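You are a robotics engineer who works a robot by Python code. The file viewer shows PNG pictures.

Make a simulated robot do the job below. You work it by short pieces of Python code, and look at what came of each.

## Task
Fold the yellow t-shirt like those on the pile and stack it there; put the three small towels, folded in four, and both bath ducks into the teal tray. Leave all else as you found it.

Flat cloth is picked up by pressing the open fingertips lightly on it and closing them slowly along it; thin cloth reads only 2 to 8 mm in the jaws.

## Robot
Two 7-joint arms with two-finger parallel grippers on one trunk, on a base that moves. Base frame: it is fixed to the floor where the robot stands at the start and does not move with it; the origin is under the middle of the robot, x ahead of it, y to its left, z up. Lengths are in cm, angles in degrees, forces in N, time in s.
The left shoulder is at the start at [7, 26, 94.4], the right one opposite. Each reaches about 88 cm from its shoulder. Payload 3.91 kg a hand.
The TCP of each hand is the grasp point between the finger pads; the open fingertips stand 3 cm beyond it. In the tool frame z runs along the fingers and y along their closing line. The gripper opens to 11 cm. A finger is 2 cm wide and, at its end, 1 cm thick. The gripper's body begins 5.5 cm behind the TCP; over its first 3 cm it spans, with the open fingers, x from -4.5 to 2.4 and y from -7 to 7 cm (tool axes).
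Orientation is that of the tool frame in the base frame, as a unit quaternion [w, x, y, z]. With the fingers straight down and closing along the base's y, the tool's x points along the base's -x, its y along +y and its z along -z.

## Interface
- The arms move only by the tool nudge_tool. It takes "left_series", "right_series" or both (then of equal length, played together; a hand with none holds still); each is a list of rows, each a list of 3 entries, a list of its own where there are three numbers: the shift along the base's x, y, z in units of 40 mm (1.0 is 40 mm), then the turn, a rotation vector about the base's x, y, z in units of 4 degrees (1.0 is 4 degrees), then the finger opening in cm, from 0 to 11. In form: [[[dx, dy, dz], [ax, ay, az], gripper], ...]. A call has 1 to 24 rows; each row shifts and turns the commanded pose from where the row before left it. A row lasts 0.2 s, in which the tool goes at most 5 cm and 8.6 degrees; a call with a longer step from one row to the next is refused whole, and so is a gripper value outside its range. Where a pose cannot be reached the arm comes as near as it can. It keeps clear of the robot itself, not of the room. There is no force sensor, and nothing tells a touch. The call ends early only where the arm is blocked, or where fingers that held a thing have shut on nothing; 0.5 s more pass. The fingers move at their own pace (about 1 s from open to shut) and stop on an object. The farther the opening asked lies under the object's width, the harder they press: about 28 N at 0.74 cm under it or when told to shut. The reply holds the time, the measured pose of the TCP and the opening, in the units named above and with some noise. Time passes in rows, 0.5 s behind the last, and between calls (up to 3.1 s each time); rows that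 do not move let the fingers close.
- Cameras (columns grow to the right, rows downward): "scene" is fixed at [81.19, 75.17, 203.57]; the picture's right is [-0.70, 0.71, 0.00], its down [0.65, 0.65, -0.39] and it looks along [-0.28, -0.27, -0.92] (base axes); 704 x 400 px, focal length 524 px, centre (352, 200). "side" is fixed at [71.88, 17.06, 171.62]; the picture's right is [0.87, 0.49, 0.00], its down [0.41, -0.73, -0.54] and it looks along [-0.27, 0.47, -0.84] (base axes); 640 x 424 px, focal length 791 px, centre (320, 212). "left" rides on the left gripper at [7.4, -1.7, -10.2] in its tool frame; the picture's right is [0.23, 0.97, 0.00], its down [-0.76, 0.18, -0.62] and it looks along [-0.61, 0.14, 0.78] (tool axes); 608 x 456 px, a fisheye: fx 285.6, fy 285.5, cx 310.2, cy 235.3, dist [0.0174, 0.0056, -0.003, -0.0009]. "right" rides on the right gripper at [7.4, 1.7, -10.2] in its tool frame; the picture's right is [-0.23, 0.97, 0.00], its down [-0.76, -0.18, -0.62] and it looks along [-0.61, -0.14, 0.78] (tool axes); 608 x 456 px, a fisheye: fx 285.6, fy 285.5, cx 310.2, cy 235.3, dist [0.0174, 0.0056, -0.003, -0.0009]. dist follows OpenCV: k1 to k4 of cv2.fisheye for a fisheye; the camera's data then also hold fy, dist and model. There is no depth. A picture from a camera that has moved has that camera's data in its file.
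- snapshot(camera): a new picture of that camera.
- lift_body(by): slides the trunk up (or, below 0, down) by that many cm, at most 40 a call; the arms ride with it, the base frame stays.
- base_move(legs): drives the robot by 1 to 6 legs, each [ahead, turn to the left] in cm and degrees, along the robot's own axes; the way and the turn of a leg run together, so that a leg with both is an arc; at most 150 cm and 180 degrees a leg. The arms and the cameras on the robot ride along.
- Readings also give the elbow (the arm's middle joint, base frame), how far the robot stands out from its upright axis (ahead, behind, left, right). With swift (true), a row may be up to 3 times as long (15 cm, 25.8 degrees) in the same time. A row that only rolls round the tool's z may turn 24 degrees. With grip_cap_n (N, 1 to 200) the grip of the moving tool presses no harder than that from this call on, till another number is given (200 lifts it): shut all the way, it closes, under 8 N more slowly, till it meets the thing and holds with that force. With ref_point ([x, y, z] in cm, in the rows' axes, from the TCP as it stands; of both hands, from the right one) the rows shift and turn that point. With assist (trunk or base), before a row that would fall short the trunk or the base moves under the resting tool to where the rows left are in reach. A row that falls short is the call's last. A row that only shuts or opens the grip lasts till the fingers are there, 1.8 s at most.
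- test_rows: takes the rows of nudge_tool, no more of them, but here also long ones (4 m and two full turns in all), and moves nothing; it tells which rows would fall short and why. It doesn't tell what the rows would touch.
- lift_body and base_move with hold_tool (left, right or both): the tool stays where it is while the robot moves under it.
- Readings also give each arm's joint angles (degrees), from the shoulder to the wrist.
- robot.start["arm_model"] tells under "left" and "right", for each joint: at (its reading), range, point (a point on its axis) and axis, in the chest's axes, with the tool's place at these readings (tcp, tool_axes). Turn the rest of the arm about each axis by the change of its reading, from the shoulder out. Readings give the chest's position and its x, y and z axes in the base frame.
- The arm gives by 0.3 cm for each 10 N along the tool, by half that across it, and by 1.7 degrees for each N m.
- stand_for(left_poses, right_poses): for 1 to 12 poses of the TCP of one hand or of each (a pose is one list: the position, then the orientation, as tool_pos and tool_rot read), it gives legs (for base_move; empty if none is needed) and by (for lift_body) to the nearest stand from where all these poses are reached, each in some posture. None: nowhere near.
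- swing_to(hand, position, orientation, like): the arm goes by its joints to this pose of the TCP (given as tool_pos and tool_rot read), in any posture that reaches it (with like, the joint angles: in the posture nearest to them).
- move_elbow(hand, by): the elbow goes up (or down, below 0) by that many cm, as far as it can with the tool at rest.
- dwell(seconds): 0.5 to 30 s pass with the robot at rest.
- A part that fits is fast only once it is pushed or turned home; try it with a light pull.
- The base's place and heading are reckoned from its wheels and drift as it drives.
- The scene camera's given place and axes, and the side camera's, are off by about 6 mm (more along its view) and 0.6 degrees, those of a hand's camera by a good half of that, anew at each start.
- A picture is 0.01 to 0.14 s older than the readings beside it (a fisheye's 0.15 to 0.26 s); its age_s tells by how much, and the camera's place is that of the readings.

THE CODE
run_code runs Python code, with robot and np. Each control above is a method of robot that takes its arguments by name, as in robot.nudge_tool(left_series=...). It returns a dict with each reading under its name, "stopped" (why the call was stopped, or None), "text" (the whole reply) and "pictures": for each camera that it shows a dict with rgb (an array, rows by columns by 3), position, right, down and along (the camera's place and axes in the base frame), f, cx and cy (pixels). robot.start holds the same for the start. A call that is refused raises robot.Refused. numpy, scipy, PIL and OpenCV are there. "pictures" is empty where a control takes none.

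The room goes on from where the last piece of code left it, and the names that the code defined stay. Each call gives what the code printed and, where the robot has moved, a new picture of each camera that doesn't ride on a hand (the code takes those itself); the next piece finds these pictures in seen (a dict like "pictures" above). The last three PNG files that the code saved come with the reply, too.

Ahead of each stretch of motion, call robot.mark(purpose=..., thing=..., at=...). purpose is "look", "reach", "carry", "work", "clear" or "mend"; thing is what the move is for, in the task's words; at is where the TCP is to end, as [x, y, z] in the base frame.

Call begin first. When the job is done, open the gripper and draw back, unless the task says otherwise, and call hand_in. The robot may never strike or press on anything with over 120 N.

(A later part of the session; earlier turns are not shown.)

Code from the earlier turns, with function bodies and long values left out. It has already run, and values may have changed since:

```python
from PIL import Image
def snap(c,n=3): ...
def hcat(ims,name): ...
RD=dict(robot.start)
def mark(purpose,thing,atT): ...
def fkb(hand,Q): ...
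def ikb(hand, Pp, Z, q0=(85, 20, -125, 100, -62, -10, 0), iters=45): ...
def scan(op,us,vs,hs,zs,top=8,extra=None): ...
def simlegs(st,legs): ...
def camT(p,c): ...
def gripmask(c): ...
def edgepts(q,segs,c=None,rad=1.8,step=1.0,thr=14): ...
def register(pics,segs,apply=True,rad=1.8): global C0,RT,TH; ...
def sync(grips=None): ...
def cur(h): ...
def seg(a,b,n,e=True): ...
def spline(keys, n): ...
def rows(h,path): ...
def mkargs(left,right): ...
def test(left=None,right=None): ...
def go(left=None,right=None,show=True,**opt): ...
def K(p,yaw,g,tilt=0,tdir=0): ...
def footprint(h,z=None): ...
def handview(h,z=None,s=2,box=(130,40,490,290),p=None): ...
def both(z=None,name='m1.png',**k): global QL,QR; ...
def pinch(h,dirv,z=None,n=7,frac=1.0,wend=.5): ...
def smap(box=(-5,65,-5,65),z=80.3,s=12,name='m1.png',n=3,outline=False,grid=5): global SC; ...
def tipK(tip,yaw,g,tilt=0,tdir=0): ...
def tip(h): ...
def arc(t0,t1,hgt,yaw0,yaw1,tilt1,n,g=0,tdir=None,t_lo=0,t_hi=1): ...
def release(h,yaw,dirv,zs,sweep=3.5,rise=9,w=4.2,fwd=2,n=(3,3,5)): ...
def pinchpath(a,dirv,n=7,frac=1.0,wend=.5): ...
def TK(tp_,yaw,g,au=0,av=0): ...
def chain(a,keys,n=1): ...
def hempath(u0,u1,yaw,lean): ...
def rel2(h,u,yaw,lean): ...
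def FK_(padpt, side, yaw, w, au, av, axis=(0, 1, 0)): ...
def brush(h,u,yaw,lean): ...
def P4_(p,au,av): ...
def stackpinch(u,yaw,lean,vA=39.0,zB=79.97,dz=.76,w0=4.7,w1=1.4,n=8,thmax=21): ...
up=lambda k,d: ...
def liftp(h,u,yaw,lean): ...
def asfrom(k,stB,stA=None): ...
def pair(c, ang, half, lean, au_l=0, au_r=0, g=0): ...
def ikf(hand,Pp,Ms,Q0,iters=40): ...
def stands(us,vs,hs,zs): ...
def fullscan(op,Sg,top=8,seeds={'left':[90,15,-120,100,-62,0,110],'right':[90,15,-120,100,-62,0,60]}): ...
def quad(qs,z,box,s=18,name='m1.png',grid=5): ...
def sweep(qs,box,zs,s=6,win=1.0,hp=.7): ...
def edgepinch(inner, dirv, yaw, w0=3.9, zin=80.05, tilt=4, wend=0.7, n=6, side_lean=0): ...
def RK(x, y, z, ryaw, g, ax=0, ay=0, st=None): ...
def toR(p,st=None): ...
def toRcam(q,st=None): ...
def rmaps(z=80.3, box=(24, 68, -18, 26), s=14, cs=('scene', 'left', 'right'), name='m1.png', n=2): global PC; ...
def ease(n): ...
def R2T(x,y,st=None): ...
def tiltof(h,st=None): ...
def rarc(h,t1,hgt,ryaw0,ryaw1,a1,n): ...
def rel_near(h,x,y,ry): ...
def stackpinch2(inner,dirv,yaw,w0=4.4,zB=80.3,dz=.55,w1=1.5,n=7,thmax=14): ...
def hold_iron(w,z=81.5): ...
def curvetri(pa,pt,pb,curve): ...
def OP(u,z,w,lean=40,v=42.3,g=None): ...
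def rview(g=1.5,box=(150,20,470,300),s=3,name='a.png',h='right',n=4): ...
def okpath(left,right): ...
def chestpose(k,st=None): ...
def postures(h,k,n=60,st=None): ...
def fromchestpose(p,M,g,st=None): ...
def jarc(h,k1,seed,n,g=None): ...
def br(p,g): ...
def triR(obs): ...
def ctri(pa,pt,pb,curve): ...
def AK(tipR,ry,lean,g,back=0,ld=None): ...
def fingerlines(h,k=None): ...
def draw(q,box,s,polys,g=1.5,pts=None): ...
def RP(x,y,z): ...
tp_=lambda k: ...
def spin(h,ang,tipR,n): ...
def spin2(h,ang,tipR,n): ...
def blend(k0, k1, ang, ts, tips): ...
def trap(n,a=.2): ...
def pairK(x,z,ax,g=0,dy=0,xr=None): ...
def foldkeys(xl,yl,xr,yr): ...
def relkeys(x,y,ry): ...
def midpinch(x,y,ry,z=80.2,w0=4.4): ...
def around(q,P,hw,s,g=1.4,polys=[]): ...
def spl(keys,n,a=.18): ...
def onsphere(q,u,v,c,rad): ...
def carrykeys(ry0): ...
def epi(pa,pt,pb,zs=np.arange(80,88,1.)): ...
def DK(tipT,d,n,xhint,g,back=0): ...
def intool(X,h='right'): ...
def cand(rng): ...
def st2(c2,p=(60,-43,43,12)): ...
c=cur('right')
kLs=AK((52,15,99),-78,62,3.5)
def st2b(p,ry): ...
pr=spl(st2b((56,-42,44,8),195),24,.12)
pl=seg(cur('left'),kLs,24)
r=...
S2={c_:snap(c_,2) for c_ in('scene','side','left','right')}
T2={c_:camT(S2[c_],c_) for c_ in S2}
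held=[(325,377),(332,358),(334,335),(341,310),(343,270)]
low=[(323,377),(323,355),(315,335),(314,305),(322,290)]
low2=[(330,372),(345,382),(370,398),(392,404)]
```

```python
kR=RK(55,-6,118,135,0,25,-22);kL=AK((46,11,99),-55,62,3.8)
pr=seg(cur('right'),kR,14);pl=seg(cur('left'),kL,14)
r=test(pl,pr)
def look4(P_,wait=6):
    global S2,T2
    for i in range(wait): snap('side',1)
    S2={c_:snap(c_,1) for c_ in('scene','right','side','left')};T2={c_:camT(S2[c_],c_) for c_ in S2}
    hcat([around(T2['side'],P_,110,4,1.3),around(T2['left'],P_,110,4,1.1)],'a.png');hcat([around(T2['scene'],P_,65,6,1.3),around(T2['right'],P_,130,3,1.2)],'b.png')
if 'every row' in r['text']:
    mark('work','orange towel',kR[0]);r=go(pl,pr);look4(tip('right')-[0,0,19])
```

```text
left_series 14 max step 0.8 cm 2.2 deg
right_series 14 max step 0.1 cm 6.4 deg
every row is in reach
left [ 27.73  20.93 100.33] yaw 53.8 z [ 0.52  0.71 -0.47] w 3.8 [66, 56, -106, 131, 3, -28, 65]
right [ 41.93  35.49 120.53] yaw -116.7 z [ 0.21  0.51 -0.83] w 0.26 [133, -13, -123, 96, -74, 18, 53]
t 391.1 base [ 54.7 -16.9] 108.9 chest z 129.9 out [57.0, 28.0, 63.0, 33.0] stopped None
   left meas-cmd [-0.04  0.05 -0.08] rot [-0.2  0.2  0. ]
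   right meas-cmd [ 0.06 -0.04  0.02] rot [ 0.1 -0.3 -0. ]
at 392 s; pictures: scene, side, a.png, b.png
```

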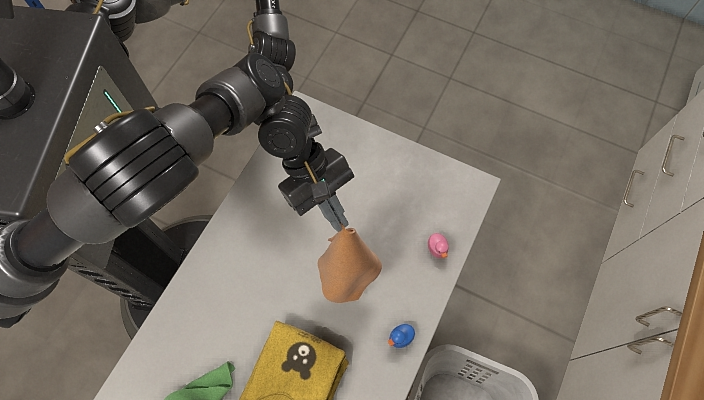

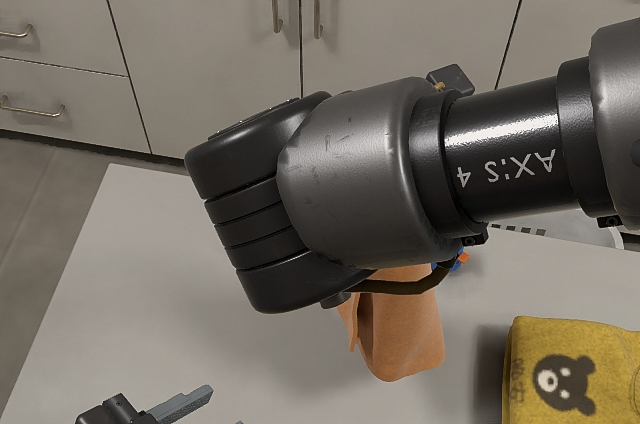

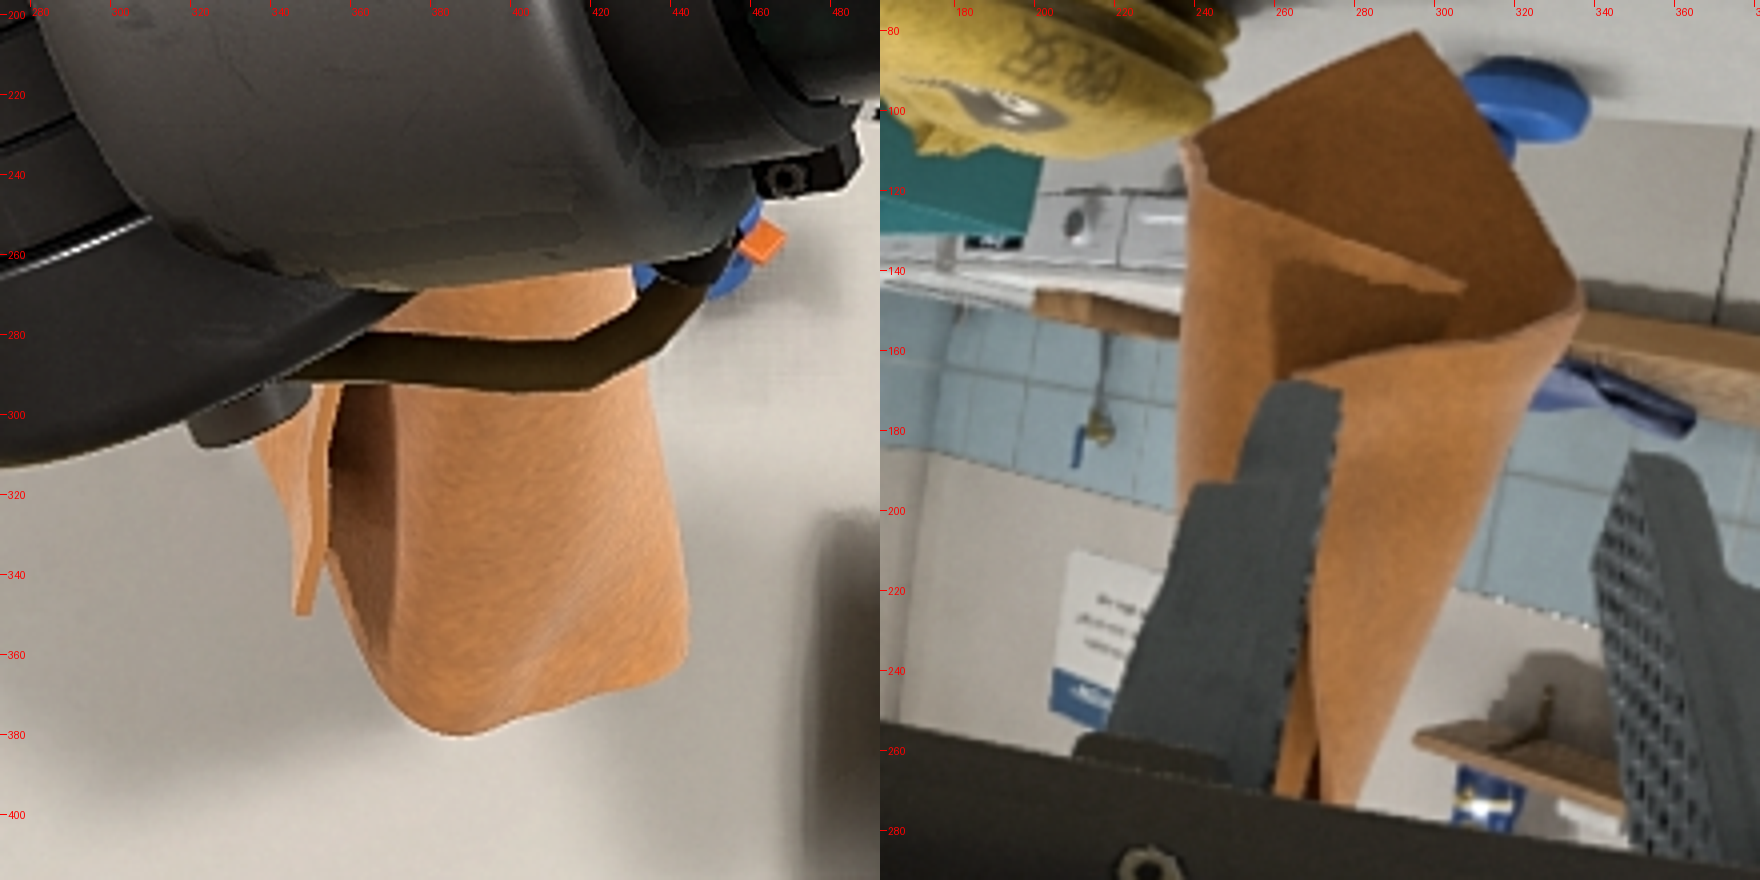

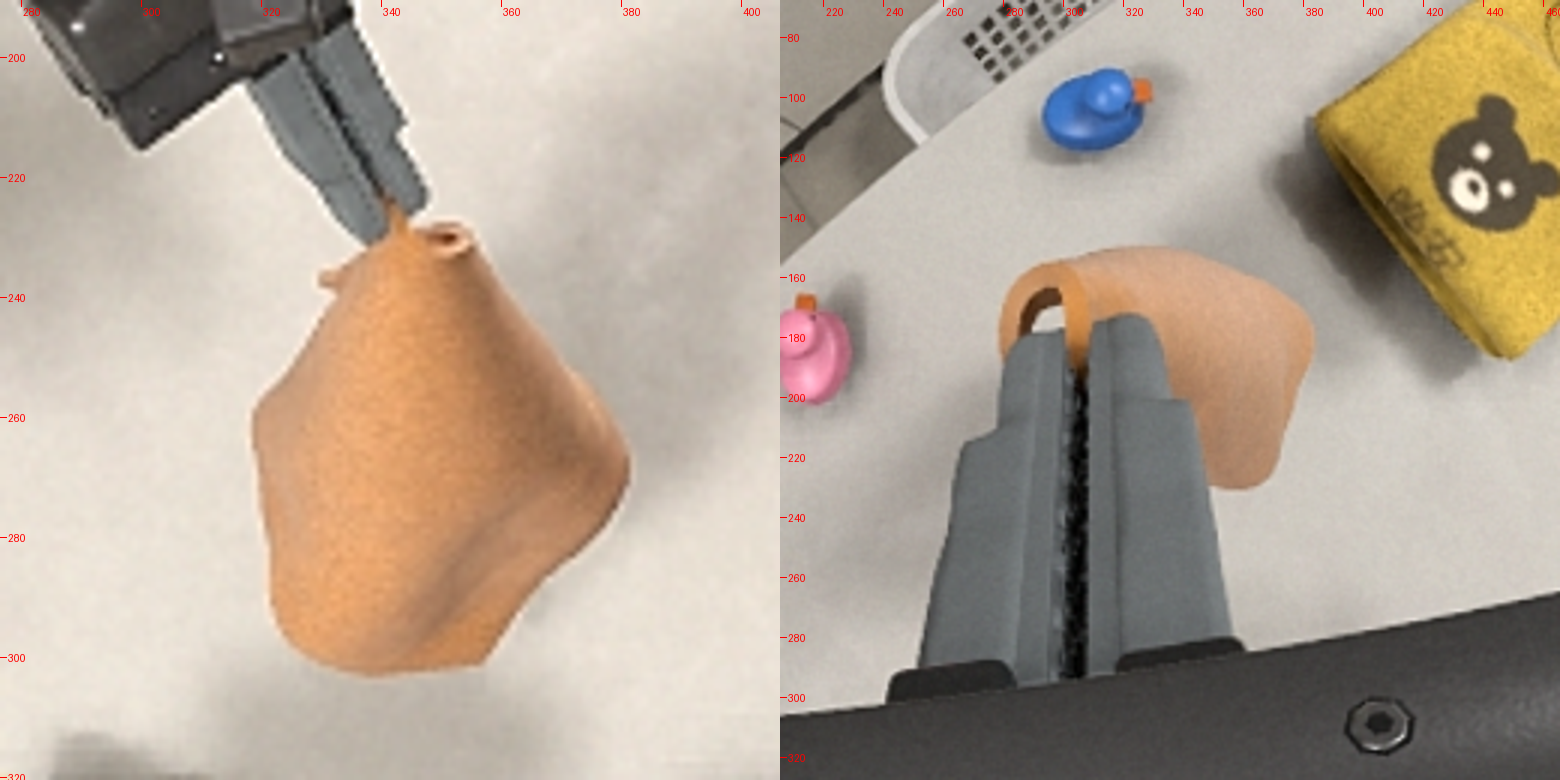

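```python
look4(tip('right')-[0,0,19],3)
hcat([draw(T2['side'],(320,280,420,390),7,[],1.2),draw(T2['left'],(225,110,345,230),6,[],1.1),draw(T2['scene'],(315,220,355,260),10,[],1.2)],'a.png')
```

```text
at 392 s; pictures: b.png, a.png
```

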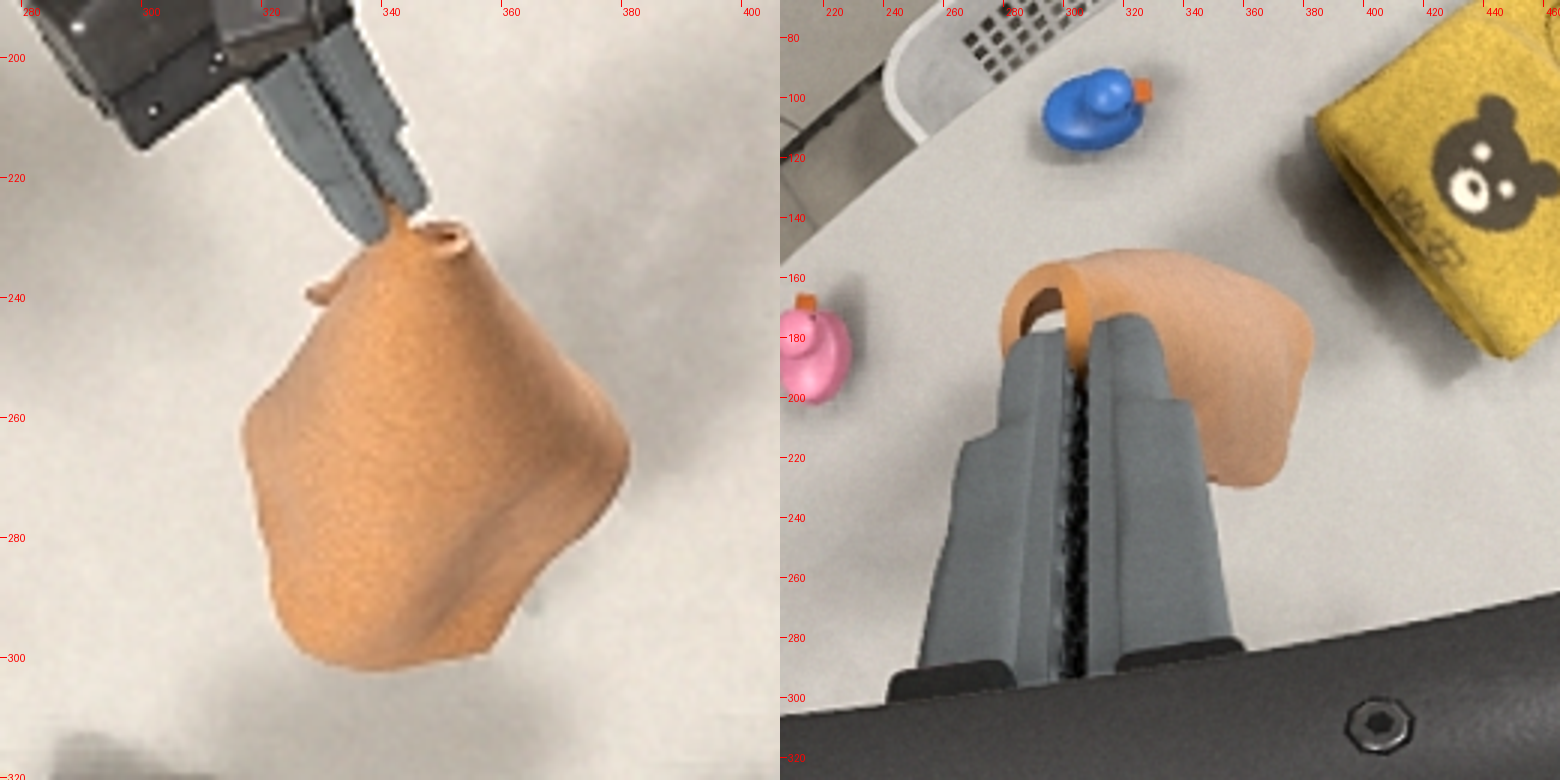

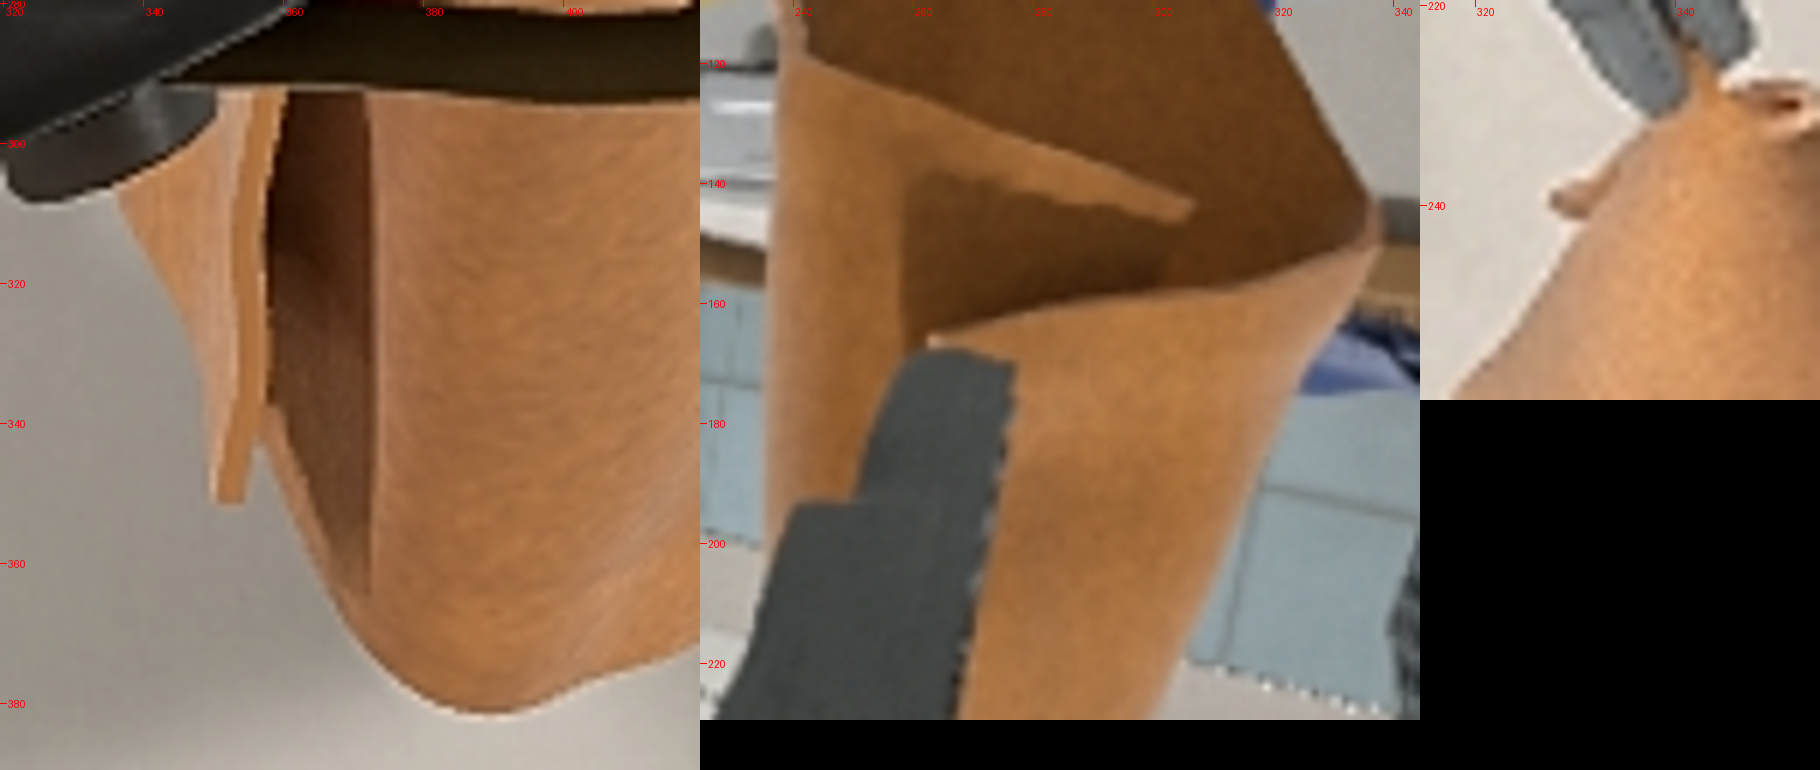

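```python
Bq,e=triR([(T2['side'],352,351),(T2['left'],263,166),(T2['scene'],328,239.5)]);print(Bq,e)
low=[(350,351),(348,335),(343,318),(337,305)]
for pt in[(275,162),(290,159),(310,158)]: print('low',ctri(T2['left'],pt,T2['side'],low))
for pt in[(360,345),(368,362),(380,378)]: print('inner',ctri(T2['side'],pt,T2['left'],[(306,143),(290,137),(265,128),(243,119),(239,110)]))
ry=-16;dh=np.array([np.cos(np.radians(ry)),np.sin(np.radians(ry)),0])
gB=Bq+2.5*dh+[0,0.3,0.3]
kg=AK(gB,ry,65,3.2);kp=AK(gB,ry,65,3.2,6)
pl=spl([cur('left'),AK((44.5,5,100.5),-35,64,3.4),kp],11,.25);r=test(pl+seg(kp,kg,3),None)
if 'every row' in r['text']:
    mark('reach','orange towel',kg[0]);r=go(pl+[kp],None)
    S2={c_:snap(c_,1) for c_ in('scene','right','side','left')};T2={c_:camT(S2[c_],c_) for c_ in S2}
    hcat([draw(T2['left'],(200,60,420,280),4,fingerlines('left',kg),1.1,pts=[RP(*Bq)]),draw(T2['side'],(280,280,420,424),6,fingerlines('left',kg),1.2,pts=[RP(*Bq)])],'a.png')
```

```text
[51.2 -2.3 97.4] [0.13, 0.22, 0.11]
low (array([52.2, -2.1, 96.7]), 0.0, array([349., 346.]))
low (array([54.1, -2.2, 96. ]), 0.0, array([347., 332.]))
low (array([56.6, -1.9, 95.4]), 0.0, array([341., 313.]))
inner (array([53.5, -3.6, 93.4]), 0.0, array([283., 135.]))
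inner (array([51.6, -4.1, 93.2]), 0.01, array([266., 128.]))
inner (array([49.8, -5.1, 92.8]), 0.0, array([249., 121.]))
left_series 14 max step 2.7 cm 4.5 deg
left hand would fall short: row 11 (row 11: the arm would meet the robot's body; short by 0.6 cm and 1.0 degrees; another posture of the arm reaches the last pose; with assist the robot looks for a place from which the rows are in reach)
at 392 s; pictures: scene, side
```

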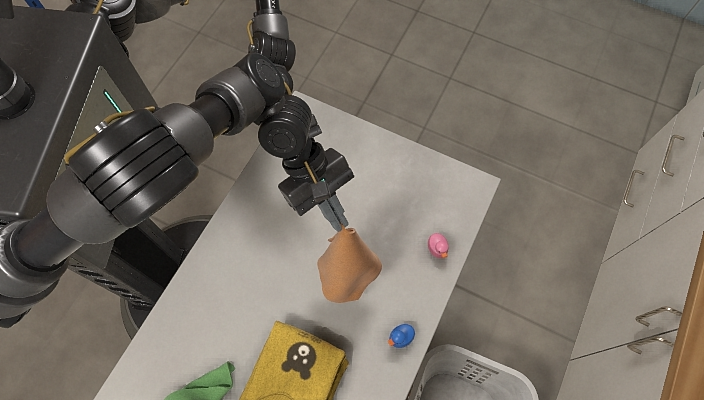

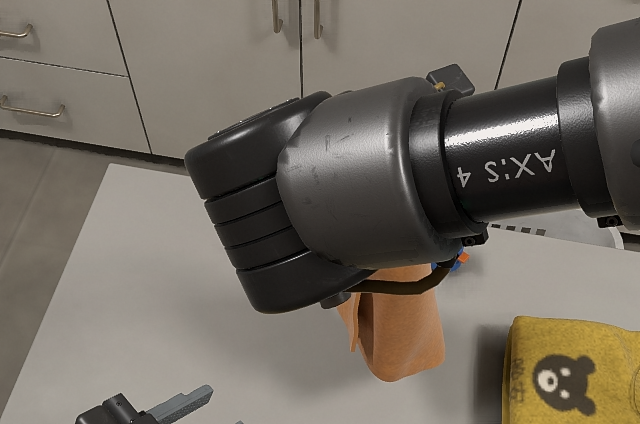

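```python
ry=-23
gB=Bq+[2.5,0.1,0.3]
kg=AK(gB,ry,65,3.4);kp=AK(gB,ry,65,3.4,5.2)
pl=spl([cur('left'),AK((46,5,100.3),-40,64,3.6),kp],10,.25);r=test(pl+seg(kp,kg,3),None)
if 'every row' in r['text']:
    mark('reach','orange towel',kg[0]);r=go(pl+[kp],None)
    S2={c_:snap(c_,1) for c_ in('scene','right','side','left')};T2={c_:camT(S2[c_],c_) for c_ in S2}
    hcat([draw(T2['left'],(200,60,420,280),4,fingerlines('left',kg),1.1,pts=[RP(*Bq)]),draw(T2['side'],(280,280,420,424),6,fingerlines('left',kg),1.2,pts=[RP(*Bq)])],'a.png')
```

```text
left_series 13 max step 2.3 cm 4.0 deg
every row is in reach
left [ 38.7   27.21 101.03] yaw 85.8 z [ 0.07  0.9  -0.42] w 3.5 [16, 5, -66, 126, 70, -61, -30]
right [ 41.92  35.51 120.51] yaw -116.6 z [ 0.21  0.51 -0.83] w 0.26 [134, -13, -123, 97, -73, 19, 53]
t 395.0 base [ 54.7 -16.9] 108.9 chest z 129.91 out [57.0, 28.0, 35.0, 33.0] stopped None
   left meas-cmd [-0.1   0.04 -0.14] rot [ 0.  -0.1 -0.3]
at 395 s; pictures: scene, side, a.png
```

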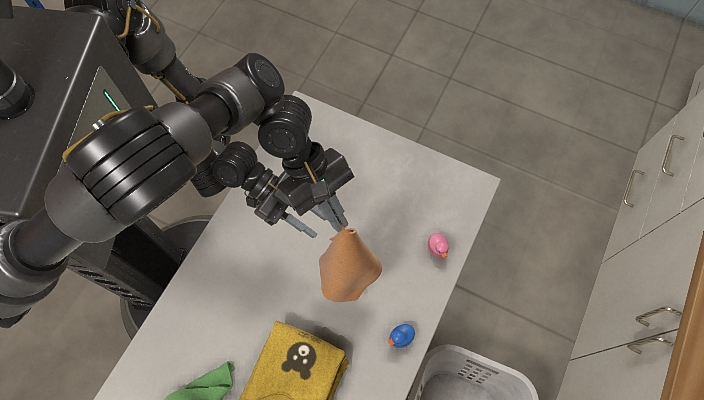

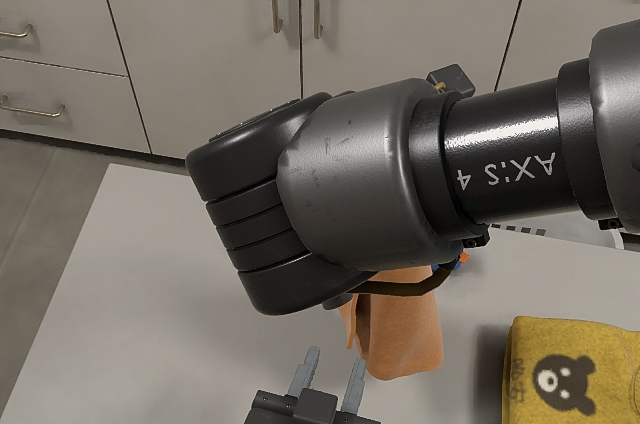

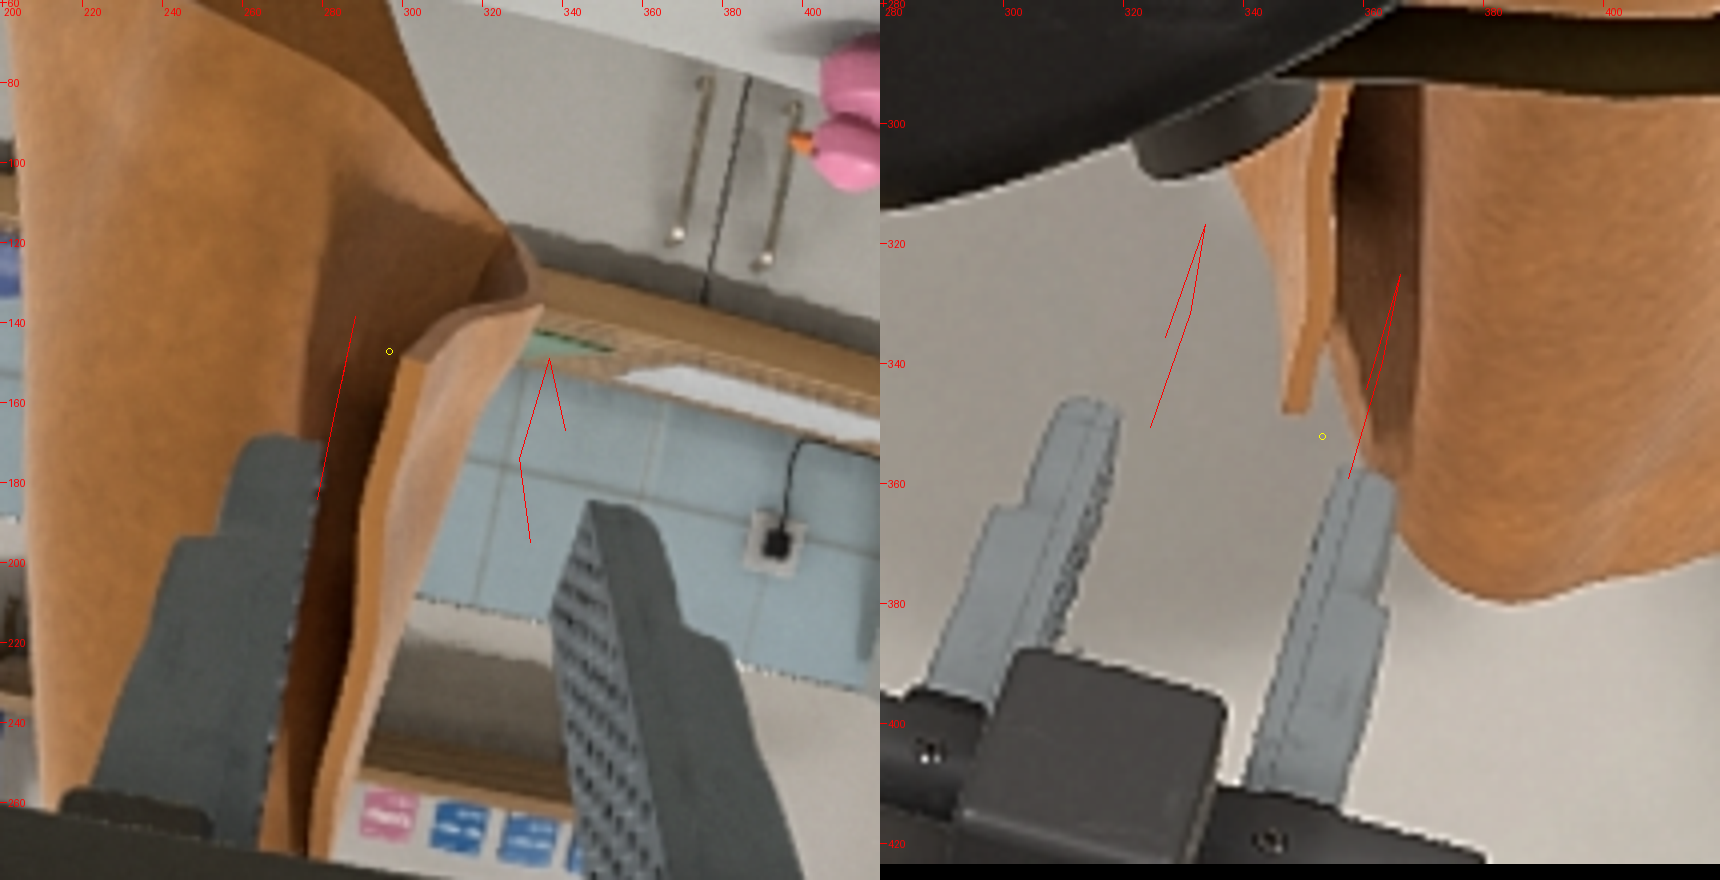

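```python
Bq2,e=triR([(T2['side'],348.5,348),(T2['left'],303,149)]);print(Bq2,e,RD['left_elbow'])
gB=(Bq+Bq2)/2+[2.55,0.1,0.3];kg=AK(gB,ry,65,3.4)
mark('reach','orange towel',kg[0])
r=go(seg(cur('left'),kg,4)+[(kg[0],kg[1],0)],None)
S2={c_:snap(c_,1) for c_ in('scene','right','side','left')};T2={c_:camT(S2[c_],c_) for c_ in S2}
hcat([draw(T2['left'],(200,60,420,280),4,[],1.2),draw(T2['side'],(280,280,420,424),6,[],1.2)],'a.png')
```

```text
[51.7 -2.  97.4] [0.08, 0.08] [56.9, 1.4, 93.9]
left [38.76 32.17 98.95] yaw 85.8 z [ 0.06  0.9  -0.42] w 0.3 [22, 9, -65, 115, 47, -60, -2]
right [ 41.91  35.49 120.52] yaw -116.6 z [ 0.21  0.51 -0.83] w 0.26 [134, -13, -123, 97, -73, 19, 53]
t 397.1 base [ 54.7 -16.9] 108.9 chest z 129.91 out [57.0, 28.0, 37.0, 33.0] stopped None
   left meas-cmd [-0.13  0.06 -0.02] rot [-0.   0.1 -0. ]
at 398 s; pictures: scene, side, a.png
```

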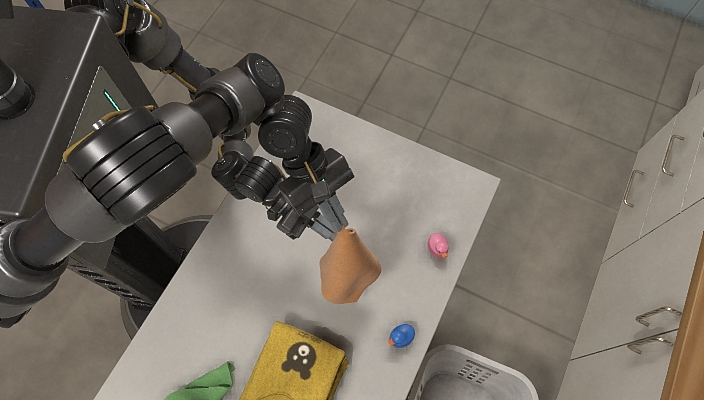

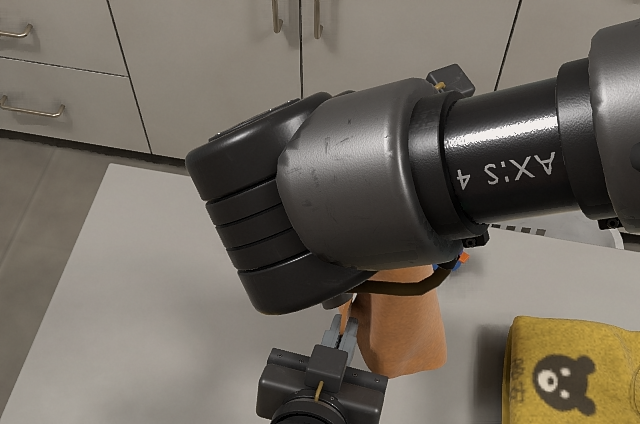

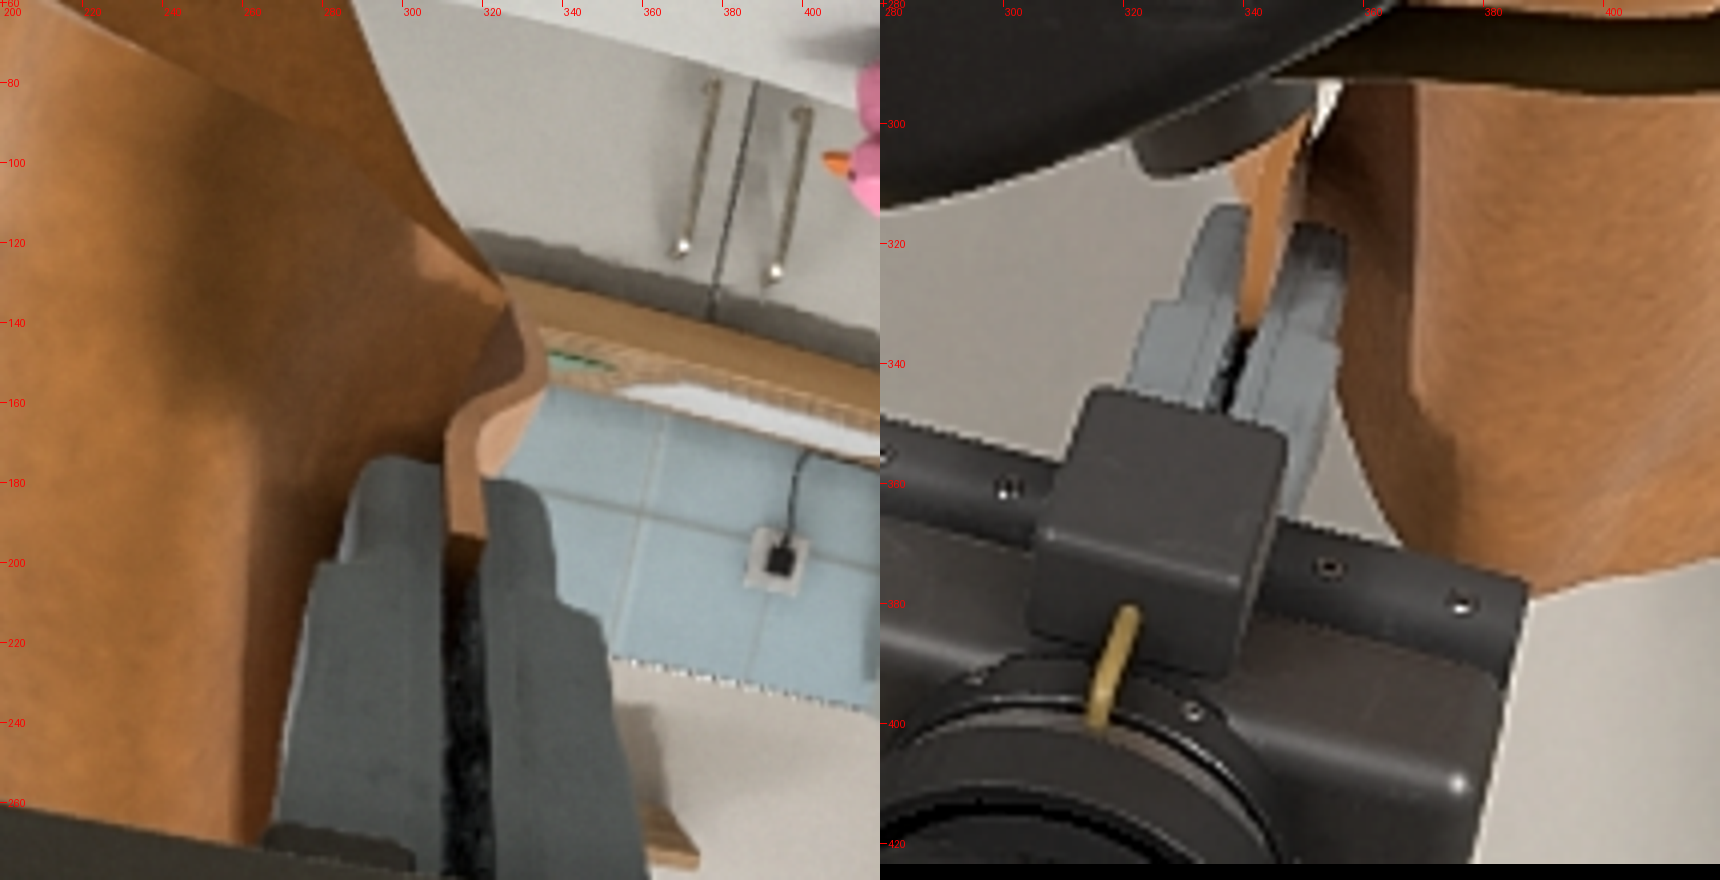

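```python
cL=cur('left');cR=cur('right');n=24
kL=RK(51,15.5,108,-90,0,0,0);kR=RK(51,-5.9,108.5,270,0,0,38)
ts=trap(n,.12)
tl=[tp_(cL)+(tp_(kL)-tp_(cL))*np.array([t,t,1-(1-t)**1.5]) for t in ts]
tr=[tp_(cR)+(tp_(kR)-tp_(cR))*np.array([t,t,t**1.8]) for t in ts]
pl=blend(cL,kL,-67,ts,tl);pr=blend(cR,kR,135,ts,tr)
print([float(round(np.linalg.norm(tp_(a)-tp_(b)),1)) for a,b in zip(pl,pr)])
print([float(round(max(tp_(b)[2]-33,tp_(a)[2]-22.9),1)) for a,b in zip(pl,pr)])
r=test(pl,pr)
```

```text
[20.5, 20.2, 19.7, 19.2, 18.7, 18.2, 17.8, 17.5, 17.2, 16.9, 16.8, 16.7, 16.8, 16.9, 17.1, 17.4, 17.8, 18.2, 18.8, 19.4, 20.1, 20.7, 21.2, 21.4]
[85.0, 85.0, 84.9, 84.8, 84.6, 84.4, 84.1, 83.8, 83.5, 83.1, 82.7, 82.3, 82.0, 82.4, 82.9, 83.3, 83.7, 84.0, 84.3, 84.6, 84.9, 85.0, 85.1, 85.1]
left_series 24 max step 1.2 cm 4.3 deg
right_series 24 max step 0.7 cm 6.2 deg
every row is in reach
at 399 s; pictures: scene, side
```

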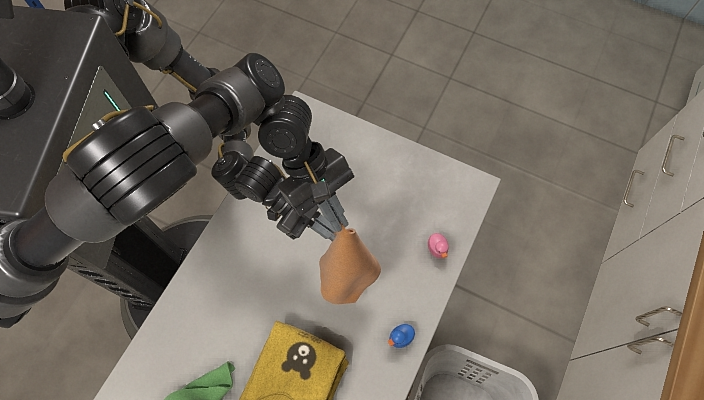

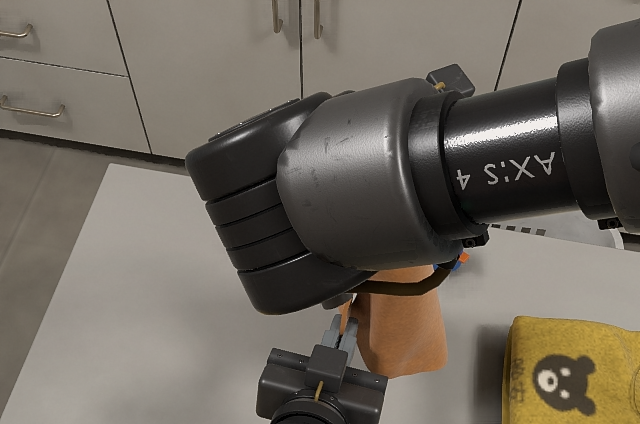

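```python
mark('work','orange towel',kR[0]);r=go(pl,pr)
for i in range(3): snap('side',1)
S2={c_:snap(c_,1) for c_ in('scene','right','side','left')};T2={c_:camT(S2[c_],c_) for c_ in S2}
hcat([Image.fromarray(S2['left']['rgb']),Image.fromarray(S2['right']['rgb'])],'b.png')
draw(T2['side'],(120,240,460,424),4,[],1.2).save('a.png')
```

```text
left [ 23.36  26.36 110.99] yaw 19.1 z [ 0. -0. -1.] w 0.26 [114, 20, -114, 105, -70, 18, 84]
right [ 45.55  33.82 110.96] yaw 18.5 z [-0.58 -0.2  -0.79] w 0.26 [114, 30, -125, 110, -23, 17, -93]
t 406.5 base [ 54.7 -16.9] 108.9 chest z 129.98 out [57.0, 28.0, 43.0, 50.0] stopped None
   left meas-cmd [-0.1   0.06 -0.01] rot [-0.1 -0.   0.2]
   right meas-cmd [ 0.11 -0.02  0.1 ] rot [-0.1 -0.1 -0.3]
at 407 s; pictures: scene, side, b.png, a.png
```

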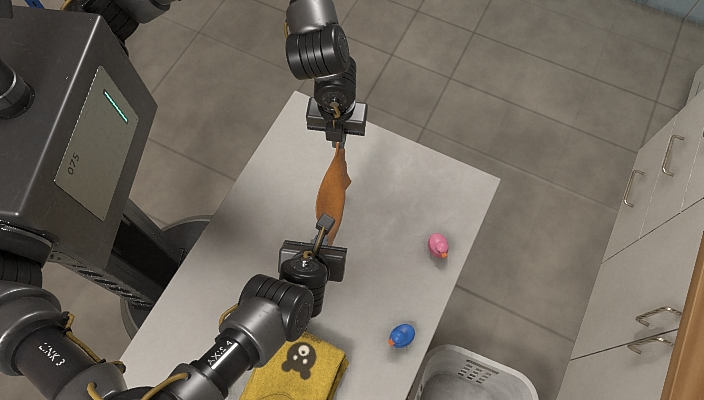

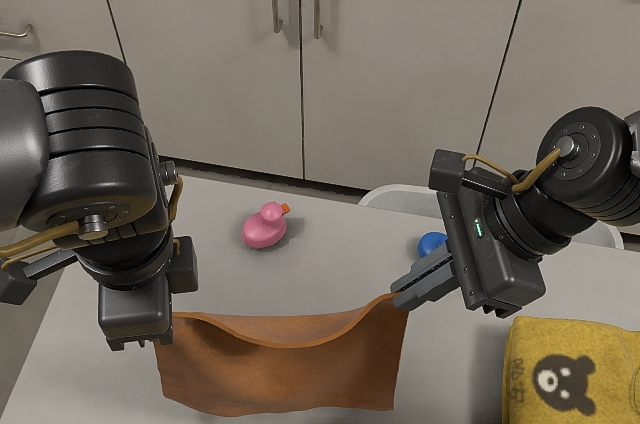

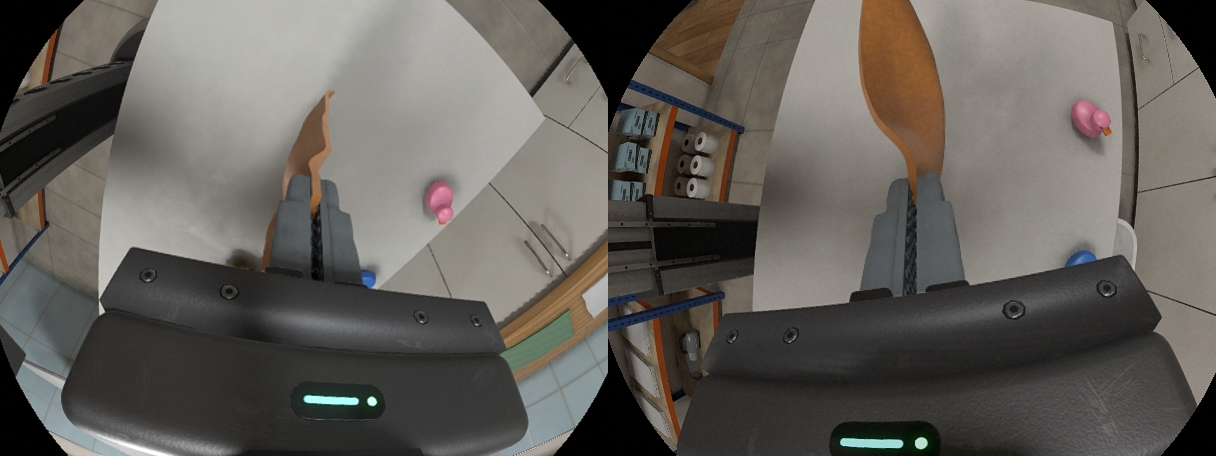

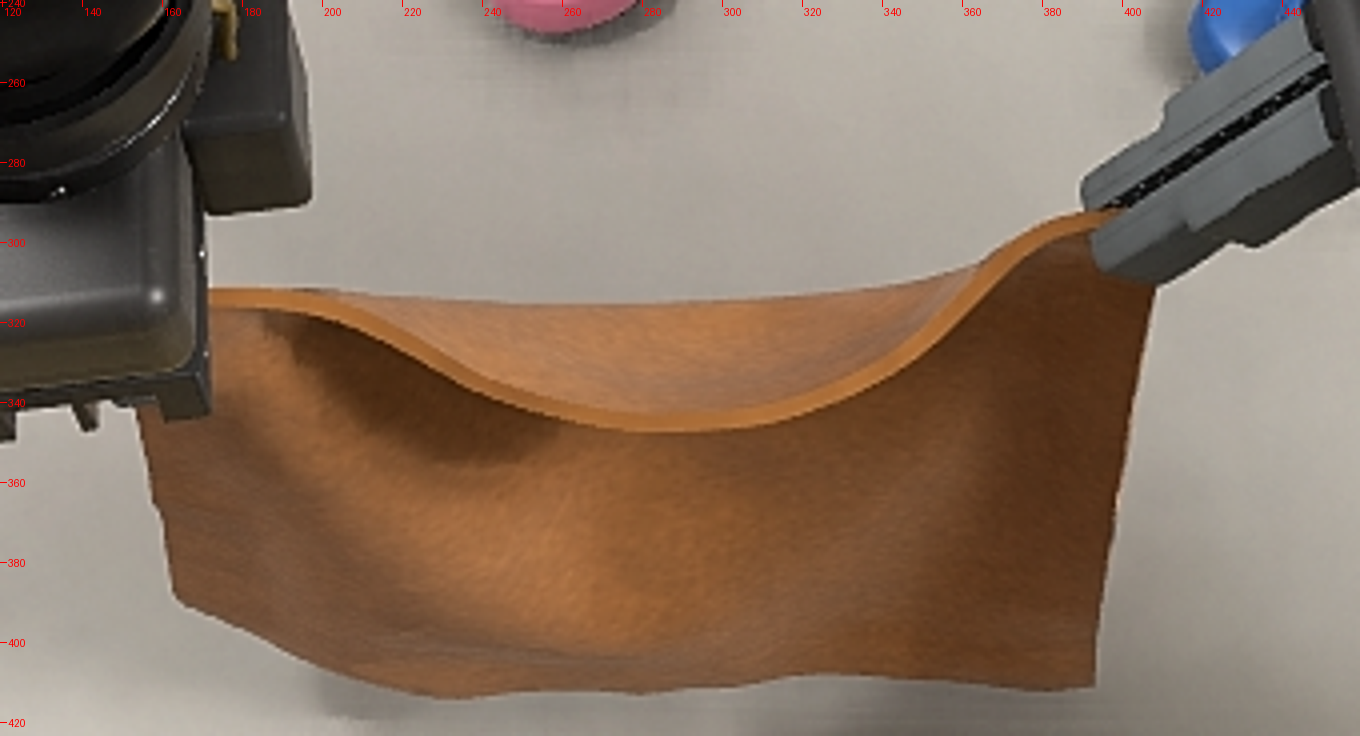

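```python
S2={c_:snap(c_,2) for c_ in('scene','right','side','left')};T2={c_:camT(S2[c_],c_) for c_ in S2}
hcat([draw(T2['side'],(140,270,420,424),3,[],1.2),draw(T2['left'],(260,70,360,220),4,[],1.2),draw(T2['right'],(230,0,360,220),3,[],1.2)],'a.png')
print(triR([(T2['side'],164,390),(T2['left'],331,91)]))
cs=[(172,314),(200,316),(220,325),(240,337),(265,344),(290,345),(320,341),(345,328),(362,310),(378,297),(395,293)]
for pt in[(300,165),(285,140),(265,115),(256,80),(255,40),(258,5)]: print(ctri(T2['right'],pt,T2['side'],cs))
```

```text
(array([53.1, 18.1, 88.5]), [0.12, 0.12])
(array([ 51. ,  -4.9, 110. ]), 0.01, array([389., 294.]))
(array([ 50.6,  -3.6, 110.3]), 0.01, array([376., 299.]))
(array([ 49.5,  -1.2, 108.5]), 0.0, array([350., 323.]))
(array([ 48.8,   2.2, 106.9]), 0.02, array([312., 342.]))
(array([ 49.1,   5.7, 106.7]), 0.01, array([272., 344.]))
(array([ 49.8,   8.4, 107.4]), 0.0, array([240., 337.]))
at 409 s; pictures: a.png
```

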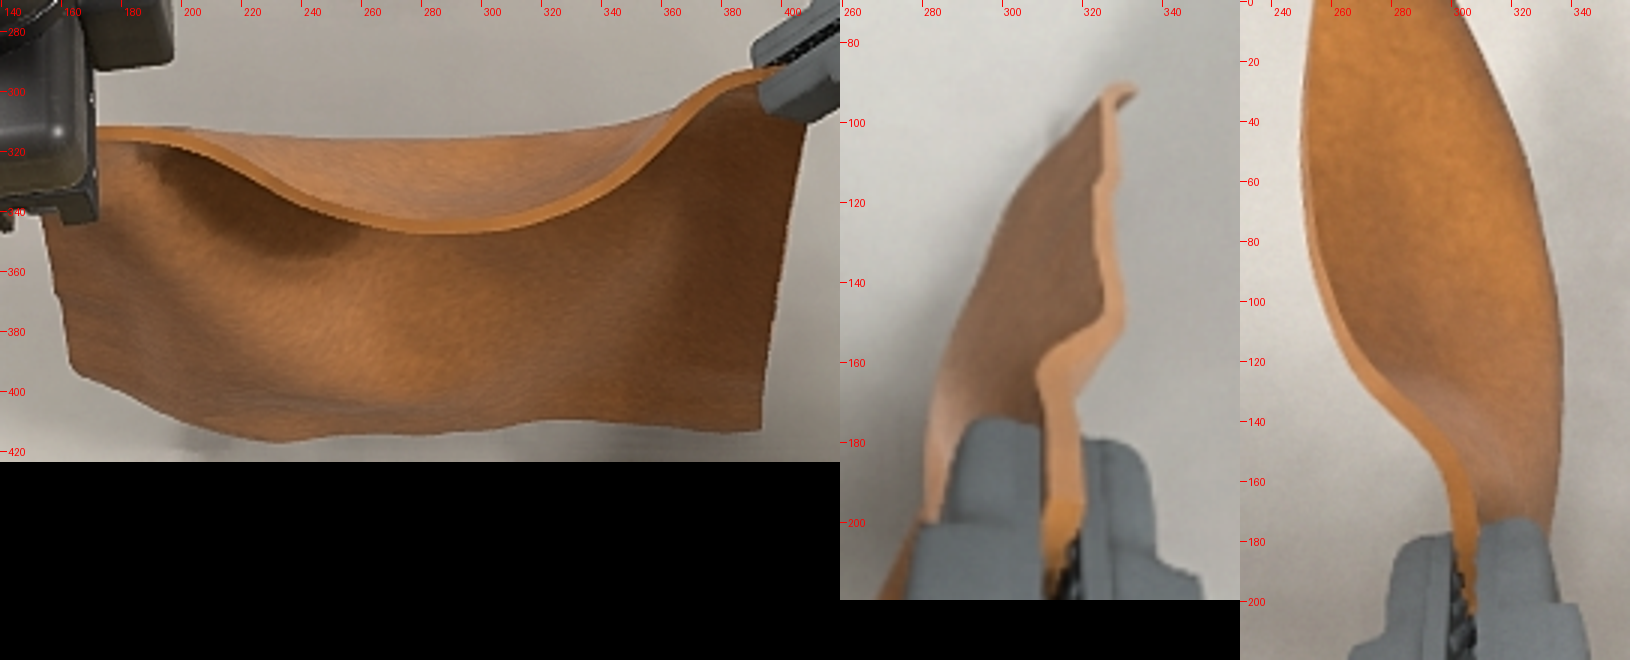

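```python
YL,YR=16.2,-6.8
def pairO(x,z,ax,ay=38,ry=270): return RK(x,YL,z,-90,0,ax,0),RK(x,YR,z+.5,ry,0,ax,ay)
keys=[pairO(*a) for a in[(50,106.5,2),(46.3,102.3,6),(41,96.5,10),(34.5,90.5,10),(31.5,88.7,6)]]
pl=spline([cur('left')]+[k[0] for k in keys],15);pr=spline([cur('right')]+[k[1] for k in keys],15)
k2=[(RK(37,YL,89,-90,0,-6,0),RK(37,YR,89.3,258,0,-5,34)),(RK(44,YL,86,-90,0,-18,0),RK(44,YR,86,240,0,-13,26)),(RK(48,YL,81.4,-90,0,-27,0),RK(48,YR,81.4,225,0,-19,19))]
o=okpath(pl+spline([pl[-1]]+[k[0] for k in k2],8),pr+spline([pr[-1]]+[k[1] for k in k2],8));print(o)
if o=='OK':
    mark('work','orange towel',pr[-1][0]);r=go(pl+[pl[-1]],pr+[pr[-1]])
    rmaps(80.3,(24,60,-14,24),s=14)
```

```text
OK
left [29.13  7.36 91.63] yaw 19.0 z [-0.03  0.09 -1.  ] w 0.26 [89, 11, -126, 139, -69, -32, 124]
right [52.8  15.41 91.57] yaw 21.1 z [-0.62 -0.1  -0.78] w 0.26 [74, 38, -123, 135, -17, -36, -118]
t 412.6 base [ 54.7 -16.9] 108.9 chest z 129.89 out [52.0, 28.0, 39.0, 55.0] stopped None
   left meas-cmd [-0.09  0.04 -0.05] rot [-0.3 -0.1  0. ]
   right meas-cmd [0.09 0.   0.02] rot [ 0.   0.2 -0.3]
at 413 s; pictures: scene, side, m1.png
```

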